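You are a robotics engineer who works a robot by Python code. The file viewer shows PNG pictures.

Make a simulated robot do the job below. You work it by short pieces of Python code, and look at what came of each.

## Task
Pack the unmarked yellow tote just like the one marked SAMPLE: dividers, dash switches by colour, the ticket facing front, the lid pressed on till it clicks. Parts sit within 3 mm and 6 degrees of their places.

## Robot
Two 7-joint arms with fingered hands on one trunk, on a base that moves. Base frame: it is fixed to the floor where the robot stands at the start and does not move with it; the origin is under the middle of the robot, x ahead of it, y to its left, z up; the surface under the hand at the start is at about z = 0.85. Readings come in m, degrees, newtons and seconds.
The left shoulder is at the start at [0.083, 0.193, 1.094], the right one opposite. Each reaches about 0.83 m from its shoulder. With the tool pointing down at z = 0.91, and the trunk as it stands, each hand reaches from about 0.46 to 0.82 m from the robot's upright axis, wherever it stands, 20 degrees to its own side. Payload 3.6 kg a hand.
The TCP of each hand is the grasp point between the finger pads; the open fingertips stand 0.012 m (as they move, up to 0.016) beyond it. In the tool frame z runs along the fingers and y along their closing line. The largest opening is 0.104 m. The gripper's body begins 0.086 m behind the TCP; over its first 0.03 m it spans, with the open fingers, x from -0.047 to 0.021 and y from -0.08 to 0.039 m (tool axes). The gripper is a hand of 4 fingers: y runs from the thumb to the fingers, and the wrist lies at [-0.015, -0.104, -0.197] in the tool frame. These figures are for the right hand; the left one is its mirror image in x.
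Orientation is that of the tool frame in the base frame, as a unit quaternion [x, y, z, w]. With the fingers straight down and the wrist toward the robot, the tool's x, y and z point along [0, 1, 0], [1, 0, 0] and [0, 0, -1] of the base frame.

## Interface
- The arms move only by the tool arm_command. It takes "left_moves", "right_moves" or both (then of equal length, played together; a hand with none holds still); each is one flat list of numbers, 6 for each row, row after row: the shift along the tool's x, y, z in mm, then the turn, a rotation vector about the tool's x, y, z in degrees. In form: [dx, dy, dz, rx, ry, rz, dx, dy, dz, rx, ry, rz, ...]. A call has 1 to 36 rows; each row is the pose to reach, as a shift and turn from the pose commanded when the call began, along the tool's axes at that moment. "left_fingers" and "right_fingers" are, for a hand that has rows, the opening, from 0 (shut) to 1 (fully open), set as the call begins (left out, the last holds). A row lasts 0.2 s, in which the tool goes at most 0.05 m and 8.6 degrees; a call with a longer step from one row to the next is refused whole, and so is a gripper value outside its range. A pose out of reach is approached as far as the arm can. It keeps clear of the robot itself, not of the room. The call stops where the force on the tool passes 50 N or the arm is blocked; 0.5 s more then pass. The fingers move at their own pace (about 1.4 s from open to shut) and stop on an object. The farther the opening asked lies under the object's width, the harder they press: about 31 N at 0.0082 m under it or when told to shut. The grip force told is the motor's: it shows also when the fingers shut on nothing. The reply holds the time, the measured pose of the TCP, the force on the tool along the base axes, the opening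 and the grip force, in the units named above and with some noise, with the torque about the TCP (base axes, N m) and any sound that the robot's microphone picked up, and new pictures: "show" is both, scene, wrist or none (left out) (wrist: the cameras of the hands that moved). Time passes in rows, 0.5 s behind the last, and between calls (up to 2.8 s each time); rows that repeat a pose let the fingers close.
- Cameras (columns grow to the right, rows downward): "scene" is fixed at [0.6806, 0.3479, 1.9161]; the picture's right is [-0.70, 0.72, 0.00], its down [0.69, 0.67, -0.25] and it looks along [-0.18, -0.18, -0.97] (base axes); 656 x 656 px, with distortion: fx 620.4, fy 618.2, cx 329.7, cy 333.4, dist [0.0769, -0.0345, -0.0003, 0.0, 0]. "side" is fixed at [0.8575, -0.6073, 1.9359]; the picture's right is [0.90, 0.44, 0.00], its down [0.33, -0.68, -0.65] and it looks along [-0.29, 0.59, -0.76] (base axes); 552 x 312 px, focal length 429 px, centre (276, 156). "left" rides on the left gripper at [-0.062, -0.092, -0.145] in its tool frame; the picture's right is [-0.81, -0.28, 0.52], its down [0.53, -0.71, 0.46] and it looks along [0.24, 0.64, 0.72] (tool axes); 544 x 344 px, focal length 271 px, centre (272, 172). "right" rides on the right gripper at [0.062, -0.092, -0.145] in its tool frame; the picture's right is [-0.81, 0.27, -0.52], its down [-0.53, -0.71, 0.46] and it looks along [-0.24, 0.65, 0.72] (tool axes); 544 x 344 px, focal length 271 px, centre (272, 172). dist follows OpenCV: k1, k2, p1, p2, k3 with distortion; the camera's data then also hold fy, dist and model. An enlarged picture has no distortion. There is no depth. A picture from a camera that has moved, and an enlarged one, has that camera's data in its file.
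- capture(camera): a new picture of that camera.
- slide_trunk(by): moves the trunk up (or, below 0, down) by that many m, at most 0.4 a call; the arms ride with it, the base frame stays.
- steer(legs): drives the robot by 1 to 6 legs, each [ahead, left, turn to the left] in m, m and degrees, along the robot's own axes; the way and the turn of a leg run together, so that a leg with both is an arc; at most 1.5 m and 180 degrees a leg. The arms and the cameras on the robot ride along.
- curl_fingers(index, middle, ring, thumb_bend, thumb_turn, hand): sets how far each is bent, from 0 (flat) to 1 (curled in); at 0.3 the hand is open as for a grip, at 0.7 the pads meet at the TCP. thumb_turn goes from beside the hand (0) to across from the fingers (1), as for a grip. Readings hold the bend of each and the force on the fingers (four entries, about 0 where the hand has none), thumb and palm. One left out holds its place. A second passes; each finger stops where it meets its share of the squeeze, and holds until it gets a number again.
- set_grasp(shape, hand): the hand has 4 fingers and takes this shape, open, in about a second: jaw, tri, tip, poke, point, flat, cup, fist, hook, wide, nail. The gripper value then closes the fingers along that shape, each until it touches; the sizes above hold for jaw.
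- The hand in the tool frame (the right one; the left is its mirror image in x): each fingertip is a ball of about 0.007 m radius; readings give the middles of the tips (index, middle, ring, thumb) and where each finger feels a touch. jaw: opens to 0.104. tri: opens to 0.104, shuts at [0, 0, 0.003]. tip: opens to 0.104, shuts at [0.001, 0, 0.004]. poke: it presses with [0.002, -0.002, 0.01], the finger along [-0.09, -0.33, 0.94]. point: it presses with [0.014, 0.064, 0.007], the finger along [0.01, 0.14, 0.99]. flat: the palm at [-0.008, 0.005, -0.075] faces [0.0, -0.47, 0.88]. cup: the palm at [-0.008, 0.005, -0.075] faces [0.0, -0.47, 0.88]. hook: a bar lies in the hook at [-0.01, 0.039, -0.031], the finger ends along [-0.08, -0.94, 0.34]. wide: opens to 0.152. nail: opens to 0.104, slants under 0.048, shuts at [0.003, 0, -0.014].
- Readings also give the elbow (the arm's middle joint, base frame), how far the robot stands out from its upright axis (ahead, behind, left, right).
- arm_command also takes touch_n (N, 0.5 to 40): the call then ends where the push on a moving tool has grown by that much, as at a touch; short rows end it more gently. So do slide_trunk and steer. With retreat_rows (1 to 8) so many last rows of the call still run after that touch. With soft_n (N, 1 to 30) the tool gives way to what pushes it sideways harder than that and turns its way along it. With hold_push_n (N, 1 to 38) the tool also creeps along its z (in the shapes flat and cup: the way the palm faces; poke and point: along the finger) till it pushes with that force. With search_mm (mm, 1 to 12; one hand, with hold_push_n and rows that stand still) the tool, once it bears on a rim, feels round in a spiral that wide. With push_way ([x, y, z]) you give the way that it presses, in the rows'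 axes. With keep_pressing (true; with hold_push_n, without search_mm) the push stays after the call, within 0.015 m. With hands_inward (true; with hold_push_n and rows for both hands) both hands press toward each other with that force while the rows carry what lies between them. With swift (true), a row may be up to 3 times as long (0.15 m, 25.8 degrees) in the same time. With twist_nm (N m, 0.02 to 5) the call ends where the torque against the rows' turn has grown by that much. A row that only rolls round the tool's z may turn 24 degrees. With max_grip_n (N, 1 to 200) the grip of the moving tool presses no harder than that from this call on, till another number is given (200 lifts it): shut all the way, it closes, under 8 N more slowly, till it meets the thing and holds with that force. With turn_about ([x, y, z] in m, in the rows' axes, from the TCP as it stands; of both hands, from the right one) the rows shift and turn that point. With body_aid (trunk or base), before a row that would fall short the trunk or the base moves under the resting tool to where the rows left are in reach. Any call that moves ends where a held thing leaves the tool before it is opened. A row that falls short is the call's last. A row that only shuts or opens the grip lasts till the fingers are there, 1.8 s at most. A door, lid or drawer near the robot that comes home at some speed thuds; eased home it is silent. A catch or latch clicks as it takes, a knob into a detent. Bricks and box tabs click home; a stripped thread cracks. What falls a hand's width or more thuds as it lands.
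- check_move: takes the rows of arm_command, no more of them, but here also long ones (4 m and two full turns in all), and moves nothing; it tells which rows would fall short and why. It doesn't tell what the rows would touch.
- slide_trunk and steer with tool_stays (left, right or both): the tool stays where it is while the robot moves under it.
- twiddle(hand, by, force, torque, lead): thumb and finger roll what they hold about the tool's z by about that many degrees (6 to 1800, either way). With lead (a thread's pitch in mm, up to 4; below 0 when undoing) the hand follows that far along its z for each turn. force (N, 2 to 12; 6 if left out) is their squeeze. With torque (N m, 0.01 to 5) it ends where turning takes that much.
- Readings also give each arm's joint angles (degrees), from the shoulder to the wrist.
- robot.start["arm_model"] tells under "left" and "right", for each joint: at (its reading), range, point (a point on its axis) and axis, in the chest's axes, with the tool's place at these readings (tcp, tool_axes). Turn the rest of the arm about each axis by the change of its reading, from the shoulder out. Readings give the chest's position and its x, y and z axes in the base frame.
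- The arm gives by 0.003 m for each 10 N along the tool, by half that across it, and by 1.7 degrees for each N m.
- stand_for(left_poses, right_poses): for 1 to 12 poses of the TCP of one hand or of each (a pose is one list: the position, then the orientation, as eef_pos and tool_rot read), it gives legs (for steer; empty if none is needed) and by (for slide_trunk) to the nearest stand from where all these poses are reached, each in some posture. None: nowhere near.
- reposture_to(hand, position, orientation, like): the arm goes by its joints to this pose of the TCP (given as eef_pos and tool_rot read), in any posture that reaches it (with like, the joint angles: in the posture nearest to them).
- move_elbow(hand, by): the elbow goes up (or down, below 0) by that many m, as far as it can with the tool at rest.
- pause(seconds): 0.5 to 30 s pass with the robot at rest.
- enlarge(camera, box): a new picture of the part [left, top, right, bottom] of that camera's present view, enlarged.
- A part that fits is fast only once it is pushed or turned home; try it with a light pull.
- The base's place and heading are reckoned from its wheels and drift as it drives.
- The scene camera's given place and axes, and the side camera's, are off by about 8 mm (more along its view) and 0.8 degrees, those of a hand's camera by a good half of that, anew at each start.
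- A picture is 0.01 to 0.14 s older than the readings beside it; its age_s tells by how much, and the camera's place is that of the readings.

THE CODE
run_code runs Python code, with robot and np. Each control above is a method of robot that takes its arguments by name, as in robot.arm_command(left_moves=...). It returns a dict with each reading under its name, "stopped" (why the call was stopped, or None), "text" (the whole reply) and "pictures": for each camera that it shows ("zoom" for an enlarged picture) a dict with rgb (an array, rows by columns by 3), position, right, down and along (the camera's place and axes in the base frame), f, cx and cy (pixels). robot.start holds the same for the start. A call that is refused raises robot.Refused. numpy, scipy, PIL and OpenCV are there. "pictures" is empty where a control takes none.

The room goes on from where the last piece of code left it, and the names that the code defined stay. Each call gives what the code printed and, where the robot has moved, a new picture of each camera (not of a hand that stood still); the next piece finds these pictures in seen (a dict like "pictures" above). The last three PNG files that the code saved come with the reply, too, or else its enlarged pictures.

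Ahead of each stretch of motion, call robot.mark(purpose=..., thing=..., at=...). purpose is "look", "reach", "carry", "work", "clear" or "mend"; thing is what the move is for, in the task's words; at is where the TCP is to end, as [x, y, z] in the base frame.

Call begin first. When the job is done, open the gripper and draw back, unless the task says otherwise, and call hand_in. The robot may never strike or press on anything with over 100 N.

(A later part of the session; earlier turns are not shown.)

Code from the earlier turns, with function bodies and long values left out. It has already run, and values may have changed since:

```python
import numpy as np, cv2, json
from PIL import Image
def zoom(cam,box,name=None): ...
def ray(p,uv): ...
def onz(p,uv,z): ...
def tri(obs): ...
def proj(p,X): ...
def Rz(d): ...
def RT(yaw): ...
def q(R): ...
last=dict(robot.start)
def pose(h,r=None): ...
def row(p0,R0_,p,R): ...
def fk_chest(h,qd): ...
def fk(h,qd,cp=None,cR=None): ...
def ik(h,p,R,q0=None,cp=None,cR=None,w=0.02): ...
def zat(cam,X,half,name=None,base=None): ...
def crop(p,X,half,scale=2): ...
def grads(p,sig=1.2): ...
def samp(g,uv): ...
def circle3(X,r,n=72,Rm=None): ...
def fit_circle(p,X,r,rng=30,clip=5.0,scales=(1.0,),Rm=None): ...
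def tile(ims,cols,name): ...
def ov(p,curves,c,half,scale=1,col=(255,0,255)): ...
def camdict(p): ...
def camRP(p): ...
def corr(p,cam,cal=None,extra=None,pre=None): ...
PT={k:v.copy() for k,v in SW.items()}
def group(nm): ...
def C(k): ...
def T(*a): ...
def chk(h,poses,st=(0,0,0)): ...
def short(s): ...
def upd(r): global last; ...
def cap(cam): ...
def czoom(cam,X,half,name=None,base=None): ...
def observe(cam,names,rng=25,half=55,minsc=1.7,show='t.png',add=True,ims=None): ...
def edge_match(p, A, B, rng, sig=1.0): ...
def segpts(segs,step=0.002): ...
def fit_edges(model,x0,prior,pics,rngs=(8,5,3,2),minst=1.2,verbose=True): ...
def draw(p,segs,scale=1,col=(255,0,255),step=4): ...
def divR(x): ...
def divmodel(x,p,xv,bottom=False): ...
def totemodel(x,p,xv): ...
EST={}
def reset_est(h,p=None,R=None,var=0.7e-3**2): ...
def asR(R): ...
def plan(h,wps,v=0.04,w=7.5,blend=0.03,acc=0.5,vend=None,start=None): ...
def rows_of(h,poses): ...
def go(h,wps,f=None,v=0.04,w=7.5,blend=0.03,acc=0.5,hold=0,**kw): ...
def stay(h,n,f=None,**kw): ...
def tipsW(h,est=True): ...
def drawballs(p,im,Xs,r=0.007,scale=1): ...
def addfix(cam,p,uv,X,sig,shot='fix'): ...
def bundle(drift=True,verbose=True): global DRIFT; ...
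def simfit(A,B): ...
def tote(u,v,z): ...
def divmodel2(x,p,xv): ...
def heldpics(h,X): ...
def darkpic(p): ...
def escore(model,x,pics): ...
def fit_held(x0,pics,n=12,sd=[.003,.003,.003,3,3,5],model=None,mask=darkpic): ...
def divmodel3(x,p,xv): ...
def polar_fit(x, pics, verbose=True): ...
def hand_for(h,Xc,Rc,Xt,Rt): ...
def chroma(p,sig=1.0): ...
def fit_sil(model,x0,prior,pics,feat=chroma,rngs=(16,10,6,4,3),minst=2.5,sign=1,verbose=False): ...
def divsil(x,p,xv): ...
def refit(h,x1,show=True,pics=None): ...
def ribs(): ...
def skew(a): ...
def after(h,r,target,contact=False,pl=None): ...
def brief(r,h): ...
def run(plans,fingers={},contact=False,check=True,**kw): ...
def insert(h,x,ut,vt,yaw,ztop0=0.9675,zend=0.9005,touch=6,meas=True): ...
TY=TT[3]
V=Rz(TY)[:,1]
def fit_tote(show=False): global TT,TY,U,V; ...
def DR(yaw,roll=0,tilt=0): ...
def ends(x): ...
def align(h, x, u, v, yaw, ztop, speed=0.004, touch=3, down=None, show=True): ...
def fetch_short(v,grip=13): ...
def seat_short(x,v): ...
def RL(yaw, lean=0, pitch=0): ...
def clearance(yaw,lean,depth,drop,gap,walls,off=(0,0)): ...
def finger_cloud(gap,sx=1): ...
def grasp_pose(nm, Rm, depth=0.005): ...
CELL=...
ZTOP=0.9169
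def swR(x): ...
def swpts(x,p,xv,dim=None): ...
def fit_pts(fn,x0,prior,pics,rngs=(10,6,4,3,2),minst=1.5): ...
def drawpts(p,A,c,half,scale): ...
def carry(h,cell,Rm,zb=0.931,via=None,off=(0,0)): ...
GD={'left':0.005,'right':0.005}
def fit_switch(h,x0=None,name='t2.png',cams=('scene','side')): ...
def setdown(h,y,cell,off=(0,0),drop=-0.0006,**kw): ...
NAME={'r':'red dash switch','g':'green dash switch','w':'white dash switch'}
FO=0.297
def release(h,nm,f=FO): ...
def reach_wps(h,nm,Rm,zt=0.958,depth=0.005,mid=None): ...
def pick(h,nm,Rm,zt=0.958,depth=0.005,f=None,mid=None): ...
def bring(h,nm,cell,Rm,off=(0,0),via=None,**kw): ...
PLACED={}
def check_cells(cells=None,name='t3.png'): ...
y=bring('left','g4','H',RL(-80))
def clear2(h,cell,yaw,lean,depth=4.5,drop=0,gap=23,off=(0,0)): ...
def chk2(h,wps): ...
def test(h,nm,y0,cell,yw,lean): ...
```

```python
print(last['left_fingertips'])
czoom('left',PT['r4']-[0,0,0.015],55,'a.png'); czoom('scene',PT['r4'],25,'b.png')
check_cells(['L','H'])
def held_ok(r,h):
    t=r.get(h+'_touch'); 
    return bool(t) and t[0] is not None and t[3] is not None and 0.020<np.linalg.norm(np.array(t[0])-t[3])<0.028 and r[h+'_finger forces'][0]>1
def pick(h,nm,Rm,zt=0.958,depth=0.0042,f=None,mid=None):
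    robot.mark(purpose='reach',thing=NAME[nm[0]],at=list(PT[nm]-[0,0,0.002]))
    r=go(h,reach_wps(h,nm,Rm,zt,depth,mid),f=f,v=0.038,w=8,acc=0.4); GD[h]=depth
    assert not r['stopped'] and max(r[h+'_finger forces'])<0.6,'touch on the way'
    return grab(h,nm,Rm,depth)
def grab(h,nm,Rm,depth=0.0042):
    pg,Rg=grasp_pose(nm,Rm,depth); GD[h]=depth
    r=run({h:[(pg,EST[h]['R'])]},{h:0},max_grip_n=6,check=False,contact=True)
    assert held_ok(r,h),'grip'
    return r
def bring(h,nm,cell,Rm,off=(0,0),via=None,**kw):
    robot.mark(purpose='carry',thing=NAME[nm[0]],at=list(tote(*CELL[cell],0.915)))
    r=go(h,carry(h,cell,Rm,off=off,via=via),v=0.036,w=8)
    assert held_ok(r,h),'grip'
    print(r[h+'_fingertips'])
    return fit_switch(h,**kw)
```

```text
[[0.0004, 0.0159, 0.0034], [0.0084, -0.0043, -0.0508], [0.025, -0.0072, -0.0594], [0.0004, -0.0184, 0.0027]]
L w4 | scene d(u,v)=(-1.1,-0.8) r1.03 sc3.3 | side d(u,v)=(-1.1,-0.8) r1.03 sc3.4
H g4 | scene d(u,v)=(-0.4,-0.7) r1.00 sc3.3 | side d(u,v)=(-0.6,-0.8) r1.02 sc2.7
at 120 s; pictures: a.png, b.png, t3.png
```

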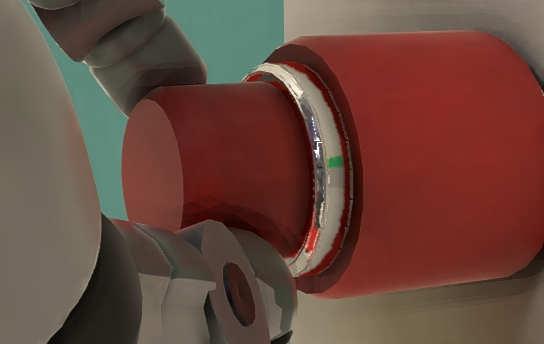

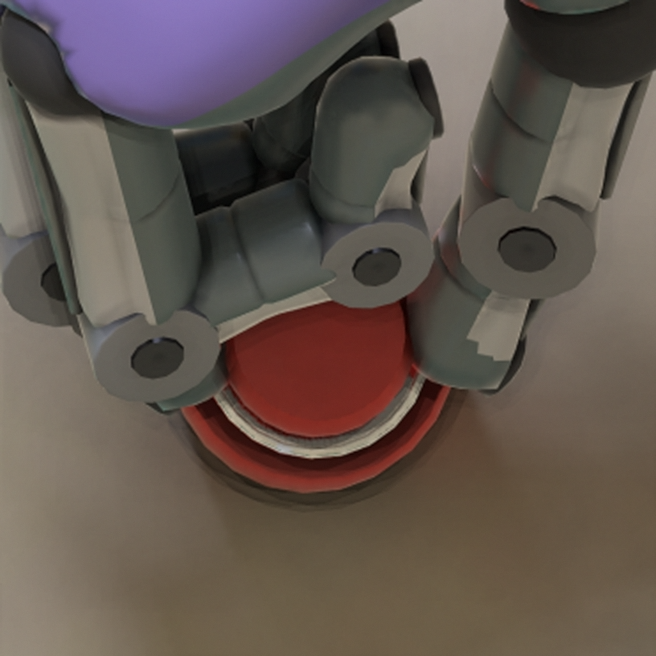

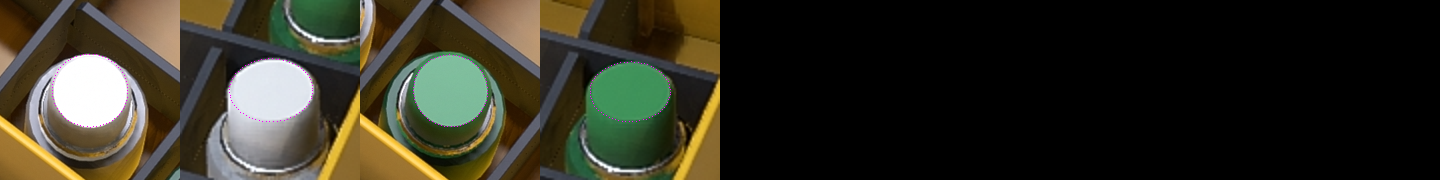

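```python
fit_tote()
y=bring('left','r4','D',RL(-48,-40),off=(-0.0005,-0.0005))
```

```text
tote moved (u,v) mm [-0.  -0.1 -0.2] yaw -0.01 score 409 [0.3987 0.1914 0.9249 6.9469]
left t 122.0 stop:  | pos [0.4351 0.2681 0.983 ] d [-0.7  1.3 -0.2] [-0.08 -0.01  0.08] | F [-0.1, 0.4, -0.3] gap 0.0193 grip 5.8 [6.1, 0.0, 0.1, 0.0, 6.0, 0.0] [[-0.0016, 0.0106, 0.0039], None, None, [0.0003, -0.0118, 0.0028]]
[[-0.0009, 0.0167, 0.0033], [0.008, -0.0015, -0.059], [0.0261, -0.0038, -0.0652], [-0.001, -0.0181, 0.003]]
   476.0 [ 0.4365  0.2694  0.9855 -0.0401  0.7952  0.0002 -0.0009  0.0001] [147.0, 142.0, 187.0]
   476.0 [ 0.4365  0.2693  0.9855 -0.0306  0.788   0.0002 -0.0009  0.0001] [146.0, 143.0, 187.0]
   475.0 [ 0.4365  0.2693  0.9855 -0.0354  0.7999  0.0002 -0.0009  0.0001] [146.0, 142.0, 187.0]
top [ 46.9  72.8 985.5] bottom [ 46.2  72.8 931.5] tilt [-0.   0.8]
at 122 s; pictures: scene, left, side, t2.png
```

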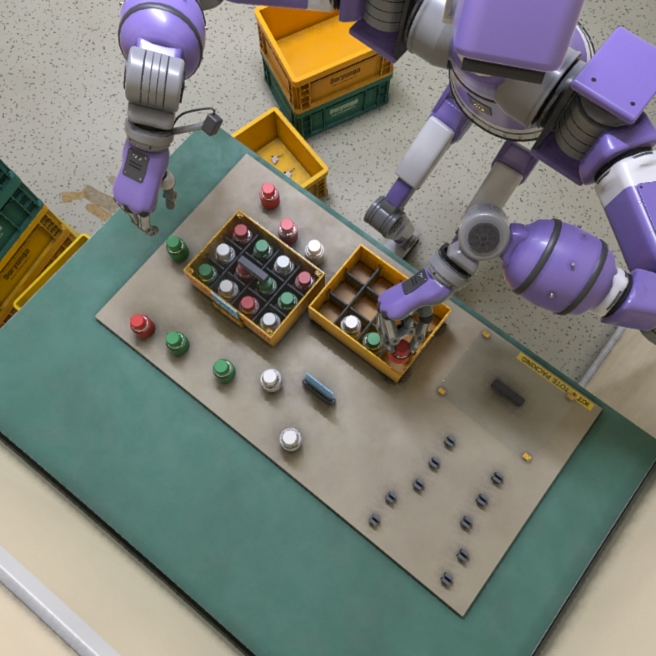

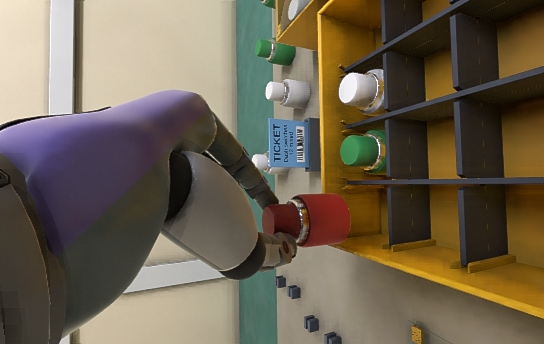

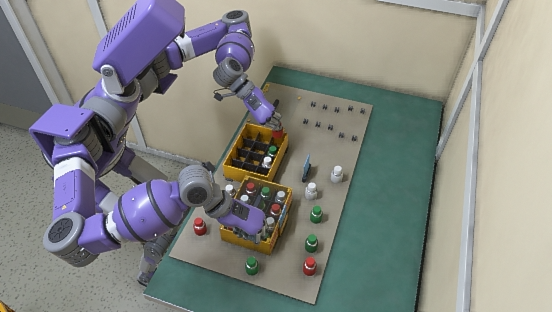

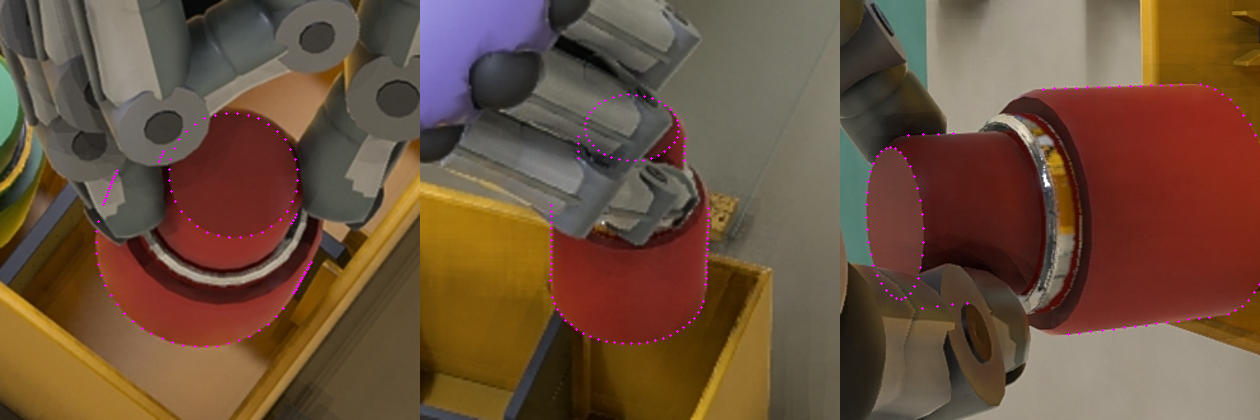

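```python
def setdown_soft(h,y,cell,off=(0,0),drop=-0.0003,touch=2.0):
    e=EST[h]; b=y[:3]+swR(y)@np.array([0,0,-0.054*0.5])
    d=tote(CELL[cell][0]+off[0],CELL[cell][1]+off[1],0)-b; d[2]=ZTOP+drop-y[2]
    p=e['p']+d; print('shift mm',(d*1000).round(1)); n=14; z0=e['p'][2]
    pl=[(np.r_[e['p'][:2]+d[:2]*min(1,k/3),z0+d[2]*k/n],e['R']) for k in range(1,n+1)]
    r=run({h:pl},touch_n=touch,contact=True); print('left to go mm',round((r[h+'_eef_pos'][2]-p[2])*1000,1)); return r
r=setdown_soft('left',y,'D',off=(-0.0004,-0.0004))
print(r['left_fingertips'])
X=tote(*CELL['D'],ZTOP)
tile([Image.fromarray(czoom(c,X,hf)[0]['rgb']) for c,hf in [('scene',25),('left',70),('side',24)]],3,'a.png')
p=czoom('scene',X,55)[1]; uv,s,sc,cu=fit_circle(p,X,0.0105,rng=14); print(Rz(-TY)@(onz(p,uv,ZTOP)-X)*1000,s,sc)
```

```text
shift mm [  1.2  -1.1 -68.9]
left t 125.7 stop: stopped in row 14 (left hand): the force on the tool changed by as muc | pos [0.436  0.2656 0.9131] d [-1.  -0.1 -1.3] [-0.12  0.25 -0.13] | F [0.0, 0.3, 1.2] gap 0.0186 grip 5.7 [5.7, 0.0, 0.0, 0.0, 5.5, 0.0] [[-0.0009, 0.0113, 0.0044], None, None, [-0.0006, -0.0125, 0.004]]
left to go mm -1.3
[[-0.0001, 0.0167, 0.0044], [0.008, -0.0015, -0.059], [0.0261, -0.0038, -0.0652], [-0.0001, -0.0183, 0.0033]]
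[ 0.3199 -0.9908  0.    ] 1.0 1.624421266705889
at 126 s; pictures: scene, left, side, a.png
```

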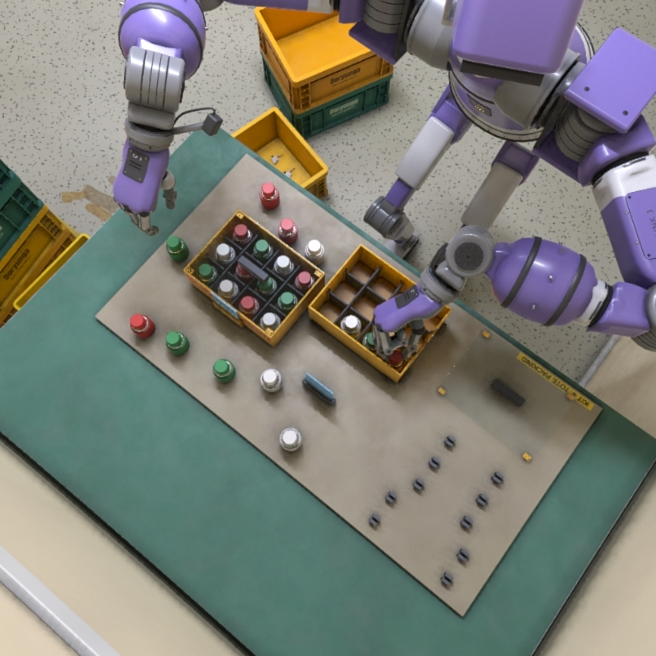

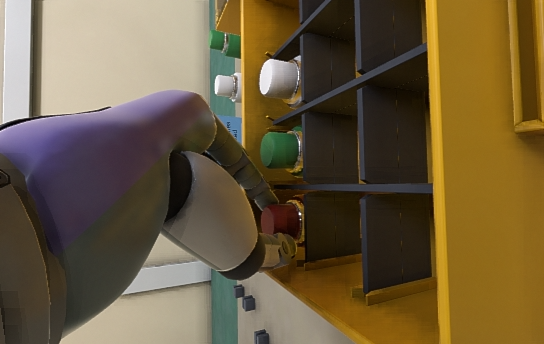

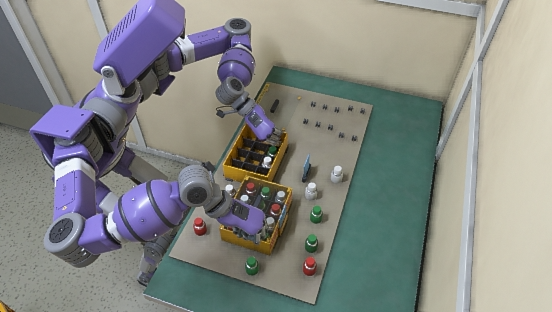

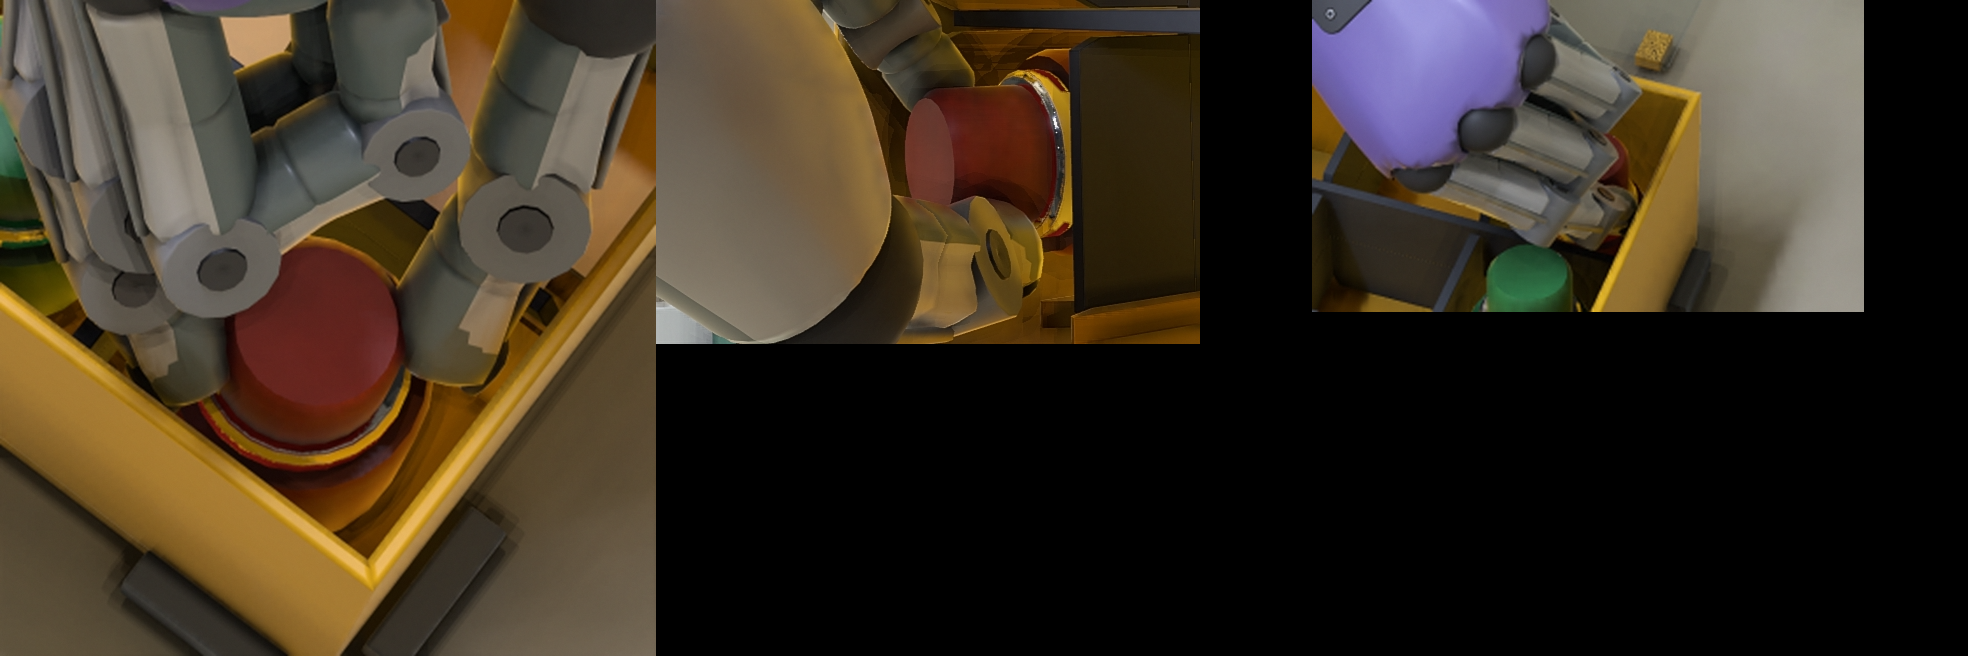

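```python
def release_corner(h,nm,cell,f=0.265):
    e=EST[h]; inward=-(Rz(TY)@np.r_[np.sign(CELL[cell]),0])/np.sqrt(2)
    tgt=e['p']+inward*0.012+[0,0,0.045]
    robot.mark(purpose='clear',thing=NAME[nm[0]],at=list(tgt))
    pl=[(e['p'].copy(),e['R'])]*3+plan(h,[(tgt,None)],v=0.022,acc=0.4)
    r=run({h:pl},{h:f}); PLACED[cell]=nm; return r
release_corner('left','r4','D')
Rg=RL(-10,40)
pg,_=grasp_pose('w3',Rg)
pick('left','w3',Rg,zt=0.975,f=FO,mid=((EST['left']['p']+pg)/2+[0,0.02,0.055],RL(-29,0)))
fit_tote(); check_cells()
print(last['left_fingertips'],np.array(last['left_elbow'])@V,last['left_joint angles'])
```

```text
left t 128.5 stop:  | pos [0.428  0.2569 0.9592] d [-1.   0.4 -0.1] [-0.1   0.23 -0.11] | F [-0.2, -0.5, 1.3] gap 0.0274 grip 0.1 [0.0, 0.0, 0.1, 0.0, 0.0, 0.0] 
left t 132.2 stop:  | pos [0.6591 0.2406 0.9116] d [ 0.4 -0.   0.2] [ 0.12  0.09 -0.  ] | F [0.6, 0.2, -0.5] gap 0.0291 grip 0.1 [0.1, 0.0, 0.0, 0.0, 0.0, 0.1] 
left t 133.5 stop:  | pos [0.6592 0.2406 0.9112] d [ 0.6 -0.1 -0. ] [ 0.12  0.09 -0.  ] | F [0.4, -0.1, -0.4] gap 0.0211 grip 6.1 [5.0, 0.0, 0.1, 0.0, 5.1, 0.0] [[-0.0007, 0.013, 0.0039], None, None, [-0.0008, -0.0109, 0.0028]]
tote moved (u,v) mm [-0.2  0.1 -0.1] yaw 0.17 score 417 [0.3986 0.1915 0.9249 7.1125]
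L w4 | scene d(u,v)=(-1.1,-0.7) r1.03 sc3.3 | side d(u,v)=(-1.2,-0.6) r1.03 sc3.4
H g4 | scene d(u,v)=(-0.4,-0.5) r1.00 sc3.3 | side d(u,v)=(-0.6,-0.6) r1.03 sc2.6
D r4 | scene d(u,v)=(1.2,-3.9) r1.00 sc3.2 | side d(u,v)=(0.7,-4.1) r1.03 sc2.4
[[-0.0009, 0.0167, 0.0035], [0.0095, -0.0034, -0.0529], [0.0254, -0.0073, -0.0614], [-0.0001, -0.0177, 0.0036]] 0.3533700821017855 [108.6, 26.2, -61.9, 43.8, 100.8, -55.1, 7.4]
at 133 s; pictures: scene, left, side, t3.png
```

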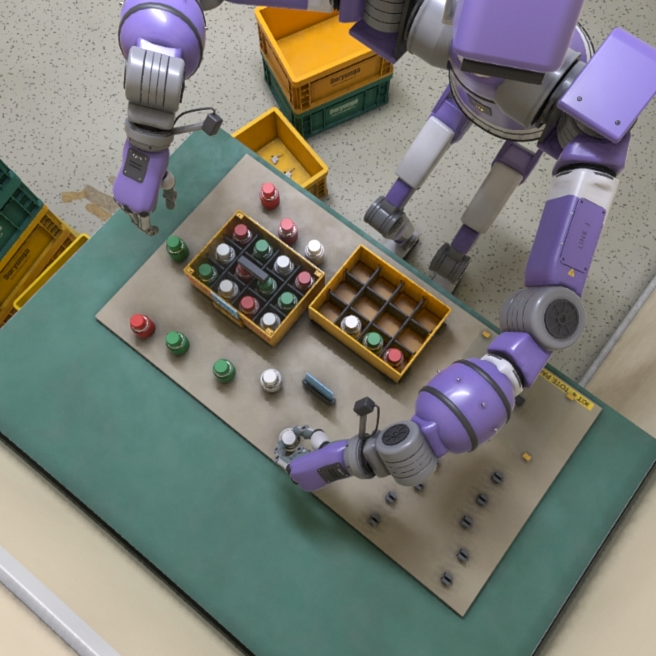

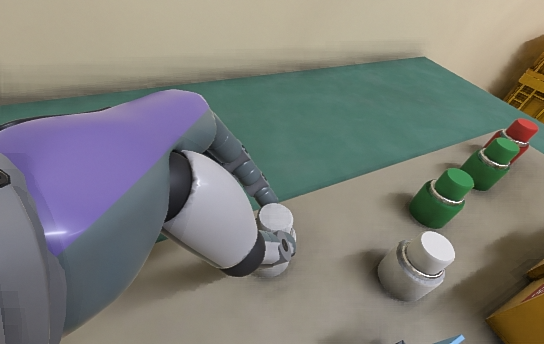

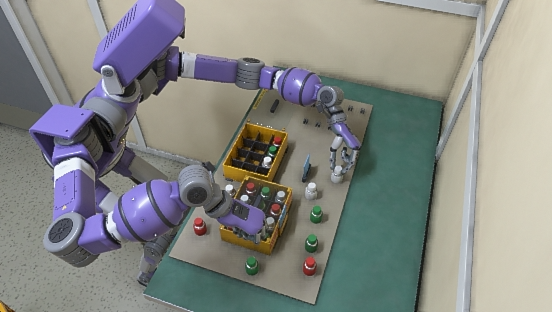

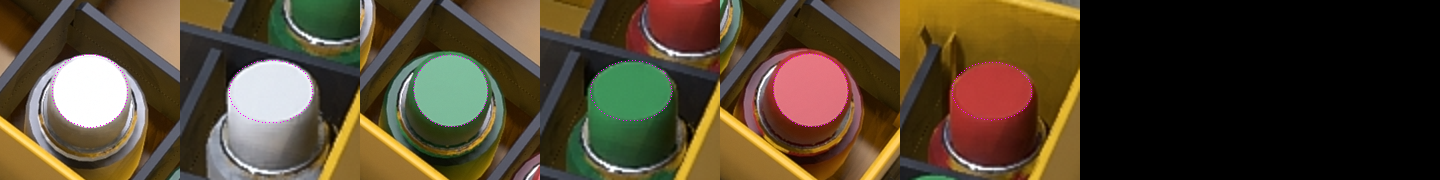

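```python
y=bring('left','w3','I',RL(-42,40),off=(0.0004,0.0004),via=1.0)
```

```text
left t 136.8 stop:  | pos [0.3625 0.1154 0.9849] d [ 0.5 -0.4  0.9] [0.02 0.32 0.05] | F [0.7, -0.5, 0.5] gap 0.0211 grip 5.9 [4.9, 0.0, 0.1, 0.1, 4.9, 0.0] [[0.0006, 0.0126, 0.003], None, None, [-0.0007, -0.0111, 0.003]]
[[0.0005, 0.0173, 0.0037], [0.0092, -0.0016, -0.058], [0.0247, -0.0045, -0.0661], [-0.0001, -0.0177, 0.0036]]
   544.0 [ 0.3627  0.1139  0.9884 -0.1289  0.0392 -0.0001  0.0001 -0.0001] [113.0, 279.0, 152.0]
   443.0 [ 0.3631  0.1143  0.9883 -0.7489  0.8535 -0.0013 -0.0002  0.    ] [92.0, 274.0, 77.0]
   425.0 [ 0.3628  0.1141  0.9879  0.2434  0.7191 -0.0017  0.0006 -0.0006] [101.0, 277.0, 47.0]
top [-45.2 -72.5 988.4] bottom [-45.2 -72.6 934.4] tilt [-0.1  0. ]
at 137 s; pictures: scene, left, side, t2.png
```

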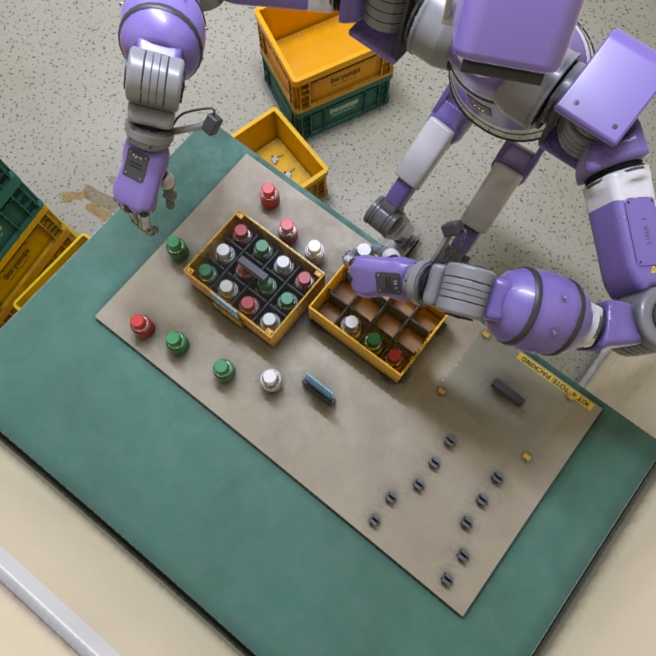

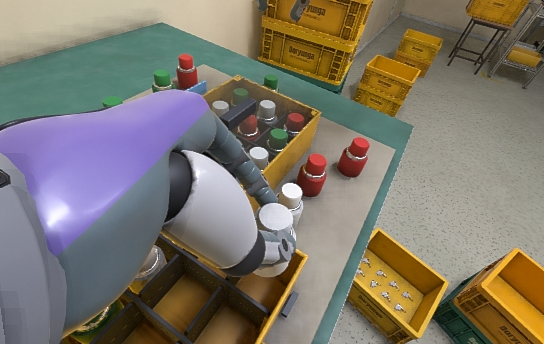

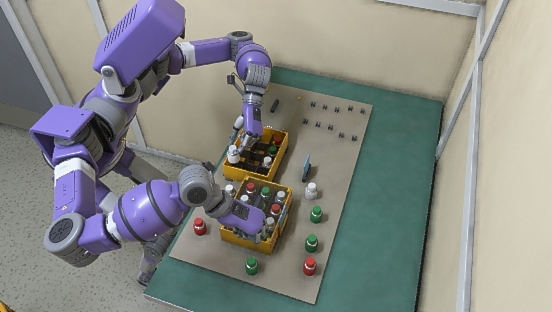

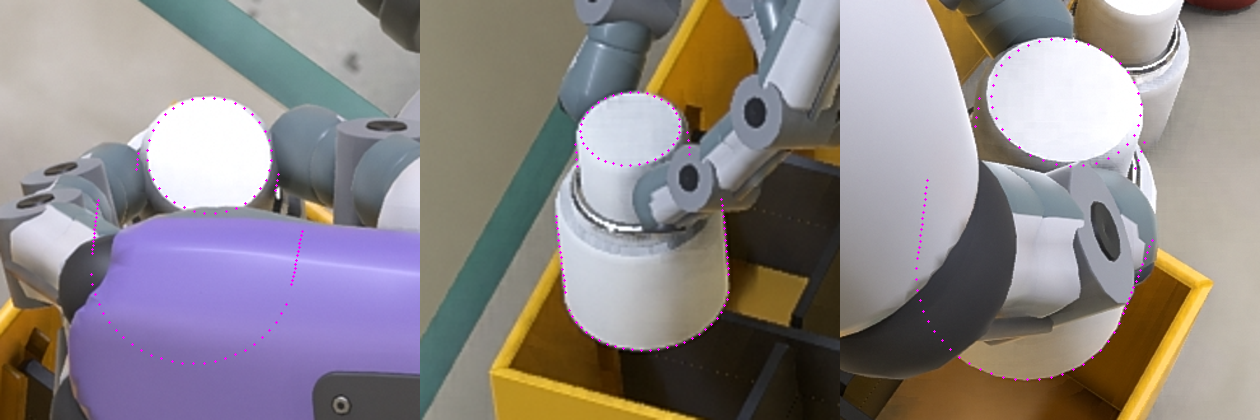

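```python
def cap_now(cell,cams=('scene','side'),name=None):
    X=tote(*CELL[cell],ZTOP); out=[]; ims=[]
    for cam in cams:
        p=czoom(cam,X,{'scene':55,'side':46}.get(cam,60))[1]; uv,s,sc,cu=fit_circle(p,X,0.0105,rng={'scene':18,'side':10}.get(cam,30))
        d=Rz(-TY)@(onz(p,uv,ZTOP)-X)*1000; out.append((cam,d[:2].round(1),round(float(sc),1))); ims.append(ov(p,[cu],uv,{'scene':140,'side':70}.get(cam,140),{'scene':1.5,'side':3}.get(cam,1.5)))
    print(cell,out)
    if name: tile(ims,3,name)
    return out
r=setdown_soft('left',y,'I',off=(0.0003,0.0003))
print(r['left_fingertips'],r['left_touch'])
cap_now('I',name='a.png');
```

```text
shift mm [ -2.6   0.5 -71.8]
left t 140.4 stop: stopped in row 14 (left hand): the force on the tool changed by as muc | pos [0.359  0.1156 0.9146] d [-0.4 -0.8  0. ] [0.16 0.28 0.04] | F [0.4, -0.1, -0.1] gap 0.0211 grip 5.9 [5.6, 0.0, 0.0, 0.0, 6.2, 0.1] [[0.0003, 0.0137, 0.0021], None, None, [-0.0006, -0.0118, 0.0034]]
left to go mm 2.4
[[0.0005, 0.0173, 0.0037], [0.0092, -0.0016, -0.058], [0.0247, -0.0045, -0.0661], [-0.0007, -0.0159, 0.0038]] [[0.0003, 0.0137, 0.0021], None, None, [-0.0006, -0.0118, 0.0034]]
I [('scene', array([-0.7, -0.8]), 3.6), ('side', array([-0.7, -0.4]), 3.6)]
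at 140 s; pictures: scene, left, side, a.png
```

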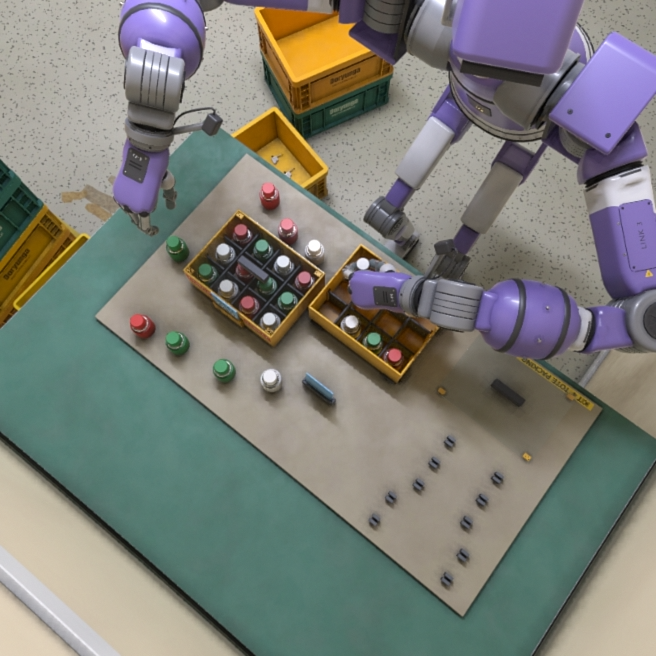

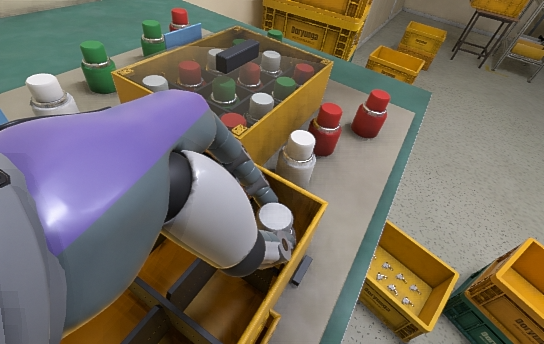

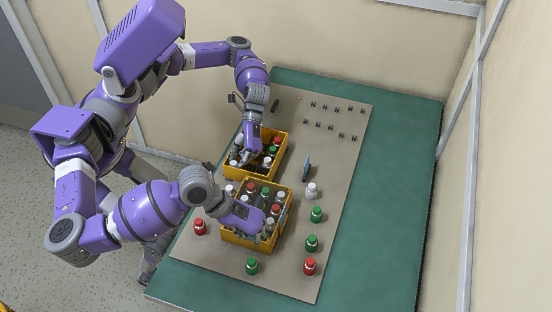

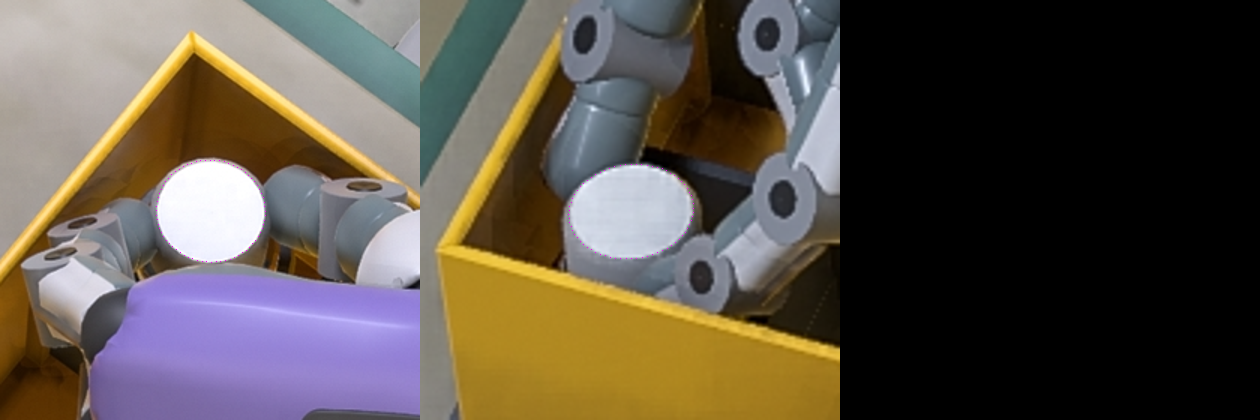

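```python
r=release('left','w3',f=0.275); PLACED['I']='w3'
print(r['left_fingertips'])
cap_now('I',name='a.png');
```

```text
left t 141.7 stop:  | pos [0.3594 0.1155 0.9147] d [ 0.  -0.9  0.1] [0.16 0.28 0.04] | F [1.14, 0.01, 0.1] gap 0.0273 grip 0.0 [0.4, 0.0, 0.1, 0.0, 1.9, 0.1] [[0.0011, 0.0254, 0.0074], None, None, [-0.0033, -0.0264, 0.0048]]
[[0.0003, 0.0202, 0.0042], [0.0092, -0.0016, -0.058], [0.0247, -0.0045, -0.0661], [0.0, -0.0192, 0.0023]]
I [('scene', array([-1.1, -0.9]), 3.6), ('side', array([-0.8, -0.6]), 3.7)]
at 142 s; pictures: scene, left, side, a.png
```

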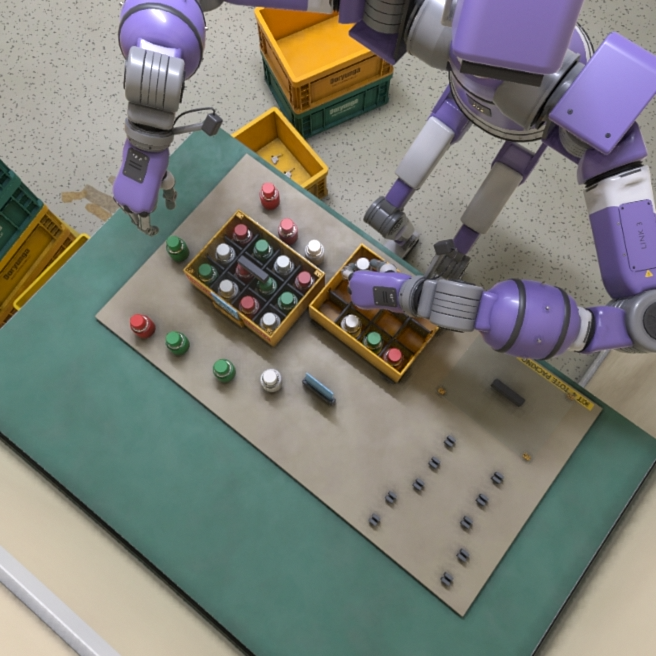

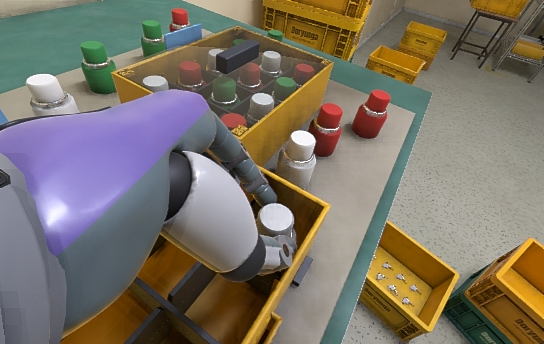

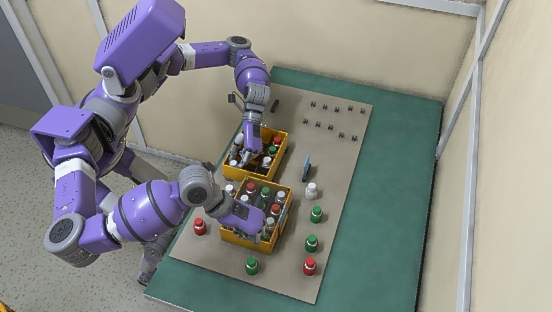

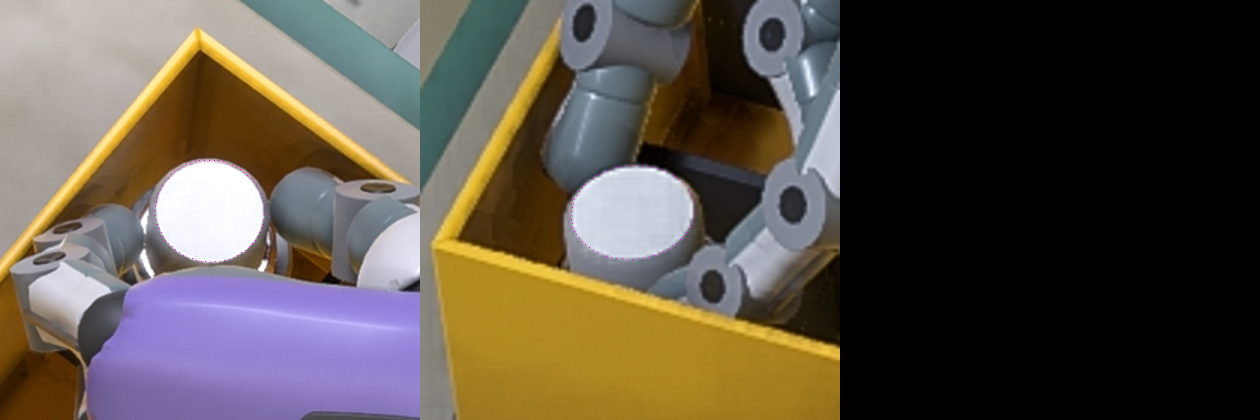

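```python
def draw_out(h,extra=[]):
    e=EST[h]; ax=-e['R'][:,2]; p0=e['p'].copy()
    pl=[(p0+ax*d,e['R']) for d in(0.002,0.006,0.012)]
    return pl+plan(h,[(p0+ax*0.02+[0,0,0.04],None,0.02)]+extra,v=0.036,w=8,acc=0.5,start=pl[-1])
Rg=RL(-48,-40)
PT['D']=tote(0.048+0.001,0.072-0.004,ZTOP)
pg,_=grasp_pose('D',Rg,0.004)
robot.mark(purpose='mend',thing='red dash switch in the far-left corner',at=list(pg))
mid=(EST['left']['p']+pg)/2+[0,0,0.065]
pl=draw_out('left',[(mid,RL(-45,0)),(pg+[0,0,0.05],Rg,0.02),(pg+[0,0,0.022],Rg)])
r=run({'left':pl})
fit_tote(); check_cells()
print(r['left_fingertips'])
```

```text
left t 145.6 stop:  | pos [0.4389 0.2637 0.9386] d [0.8 0.3 0.4] [ 0.19 -0.1  -0.14] | F [0.0, 1.2, -1.1] gap 0.0302 grip 0.1 [0.1, 0.0, 0.1, 0.0, 0.0, 0.0] 
tote moved (u,v) mm [-1.2  0.1 -0.2] yaw -0.42 score 382 [0.3974 0.1914 0.9249 6.6925]
L w4 | scene d(u,v)=(-1.1,-0.7) r1.03 sc3.3 | side d(u,v)=(-1.0,-0.6) r1.03 sc3.4
H g4 | scene d(u,v)=(4.4,-1.8) r1.01 sc1.0 | side d(u,v)=(-0.7,-0.8) r1.03 sc2.2
D r4 | scene d(u,v)=(1.0,-4.0) r1.00 sc1.8 | side d(u,v)=(5.1,-6.3) r1.03 sc0.7
I w3 | scene d(u,v)=(0.6,-1.4) r1.02 sc3.4 | side d(u,v)=(0.8,-1.2) r1.02 sc3.7
[[0.0003, 0.0212, 0.0042], [0.009, -0.003, -0.0483], [0.0247, -0.0069, -0.0564], [-0.0006, -0.0213, 0.0025]]
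at 146 s; pictures: scene, left, side, t3.png
```

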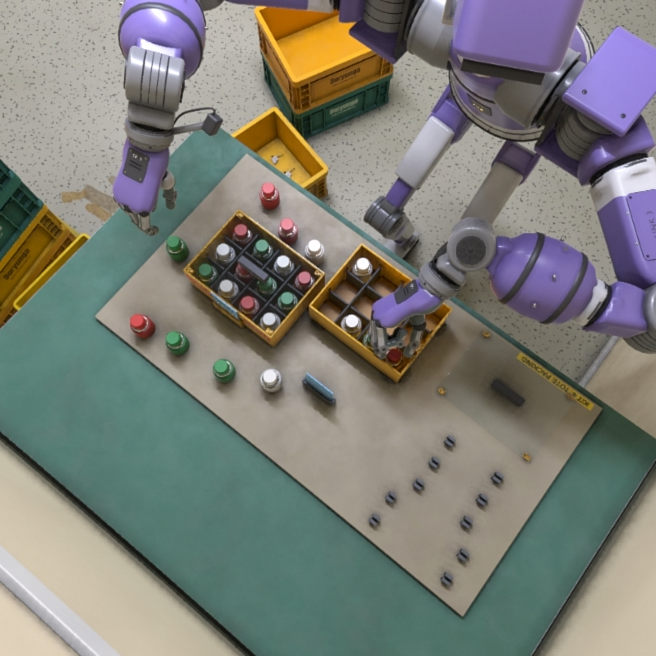

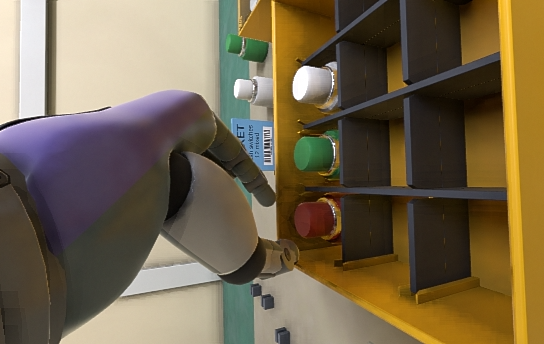

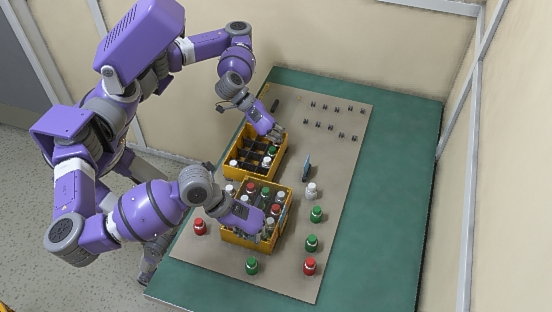

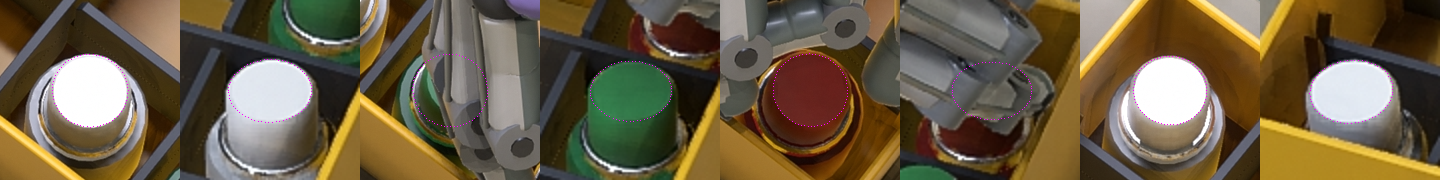

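```python
for yw in(-50,-53,-56,-59): print(yw,clear2('left','D',yw,-40,depth=4,gap=28.5,off=(1,-4)))
Rg=RL(-55,-40)
PT['D']=tote(0.048+0.001,0.072-0.004,ZTOP-0.0003)
pg,_=grasp_pose('D',Rg,0.004)
pl=plan('left',[(pg-Rg[:,2]*0.014,Rg,0.004),(pg,Rg)],v=0.006,w=3)
r=run({'left':pl},touch_n=3)
cap_now('D',('scene',),name='a.png')
print(r['left_fingertips'])
```

```text
-50 ([np.float64(-0.3), np.float64(2.8)], np.float64(2.5))
-53 ([np.float64(1.1), np.float64(1.9)], np.float64(1.2))
-56 ([np.float64(0.5), np.float64(2.3)], np.float64(0.1))
-59 ([np.float64(-0.8), np.float64(3.2)], np.float64(-1.2))
left t 147.5 stop:  | pos [0.4369 0.2622 0.9145] d [ 0.1 -0.6 -0.4] [ 0.25 -0.09  0.15] | F [0.5, -0.3, 0.4] gap 0.0303 grip 0.0 [0.7, 0.0, 0.0, 0.1, 0.1, 0.0] [[0.0015, 0.0222, 0.011], None, None, None]
D [('scene', array([ 1.2, -3.9]), 2.1)]
[[0.0003, 0.0212, 0.0042], [0.009, -0.003, -0.0483], [0.0247, -0.0069, -0.0564], [-0.0006, -0.0213, 0.0025]]
at 147 s; pictures: scene, left, side, a.png
```

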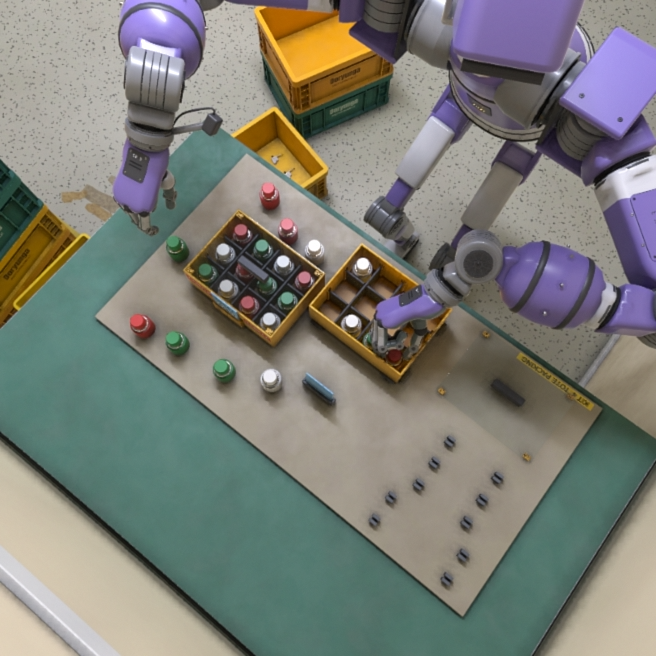

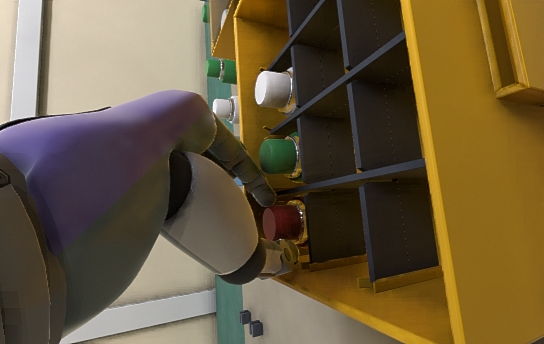

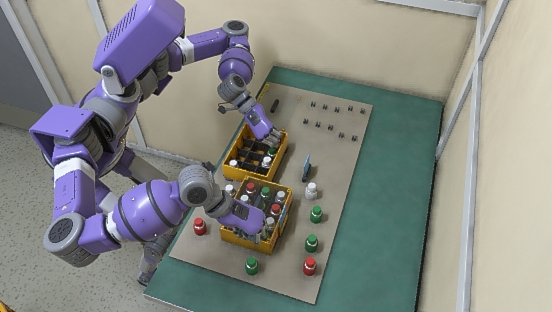

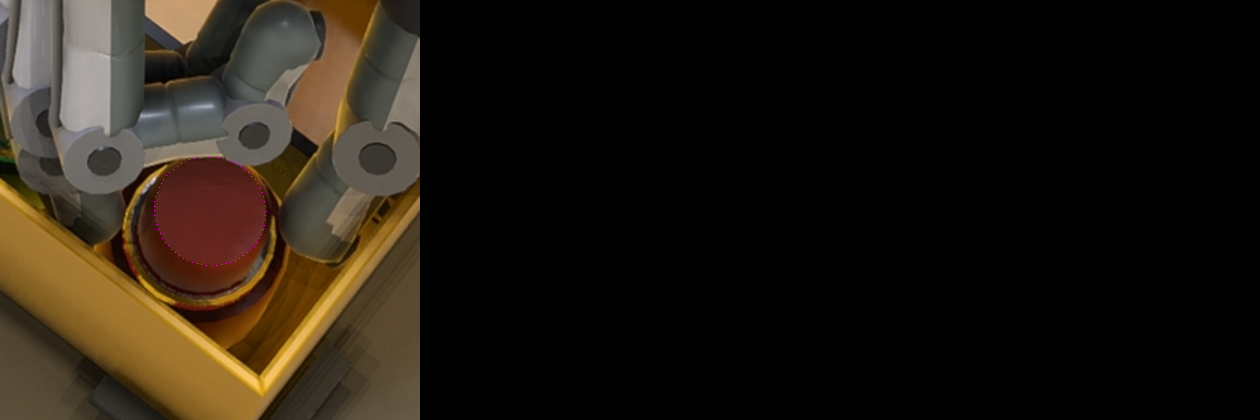

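```python
r=stay('left',1,f=0,max_grip_n=6,contact=True)
assert held_ok(r,'left')
o=cap_now('D',('scene',)); d=o[0][1]/1000
X=tote(0.048+d[0],0.072+d[1],ZTOP); Xt=tote(0.048-0.0003,0.072-0.0002,ZTOP)
pt,Rt=hand_for('left',X,Rz(0),Xt,Rz(6))
p0=EST['left']['p'].copy()
pl=plan('left',[(p0+[0,0,0.0028],None,0.001),(pt+[0,0,0.0028],Rt,0.001),(pt+[0,0,0.0003],Rt)],v=0.003,w=2,acc=2)
r=run({'left':pl},contact=True)
cap_now('D',('scene',),name='a.png'); print(r['left_fingertips'])
```

```text
left t 149.2 stop:  | pos [0.4366 0.2626 0.9146] d [-0.2 -0.2 -0.3] [ 0.25 -0.09  0.15] | F [-0.25, -0.01, 0.77] gap 0.0239 grip 2.8 [1.8, 0.1, 0.0, 0.1, 1.9, 0.0] [[-0.0002, 0.0142, 0.0037], None, None, [-0.0002, -0.0091, 0.0033]]
D [('scene', array([ 2.4, -4.8]), 1.3)]
left t 150.7 stop:  | pos [0.4332 0.2665 0.9137] d [-0.5 -0.3 -1.5] [ 0.2  -0.01 -0.32] | F [-0.3, -0.2, 0.7] gap 0.0252 grip 3.1 [1.8, 0.0, 0.0, 0.0, 2.0, 0.0] [[0.0001, 0.014, 0.0036], None, None, [0.0003, -0.0096, 0.0029]]
D [('scene', array([ 1.2, -0.7]), 1.7)]
[[-0.0006, 0.0198, 0.0029], [0.008, -0.0022, -0.0541], [0.025, -0.0057, -0.0612], [0.0001, -0.0159, 0.0016]]
at 151 s; pictures: scene, left, side, a.png
```

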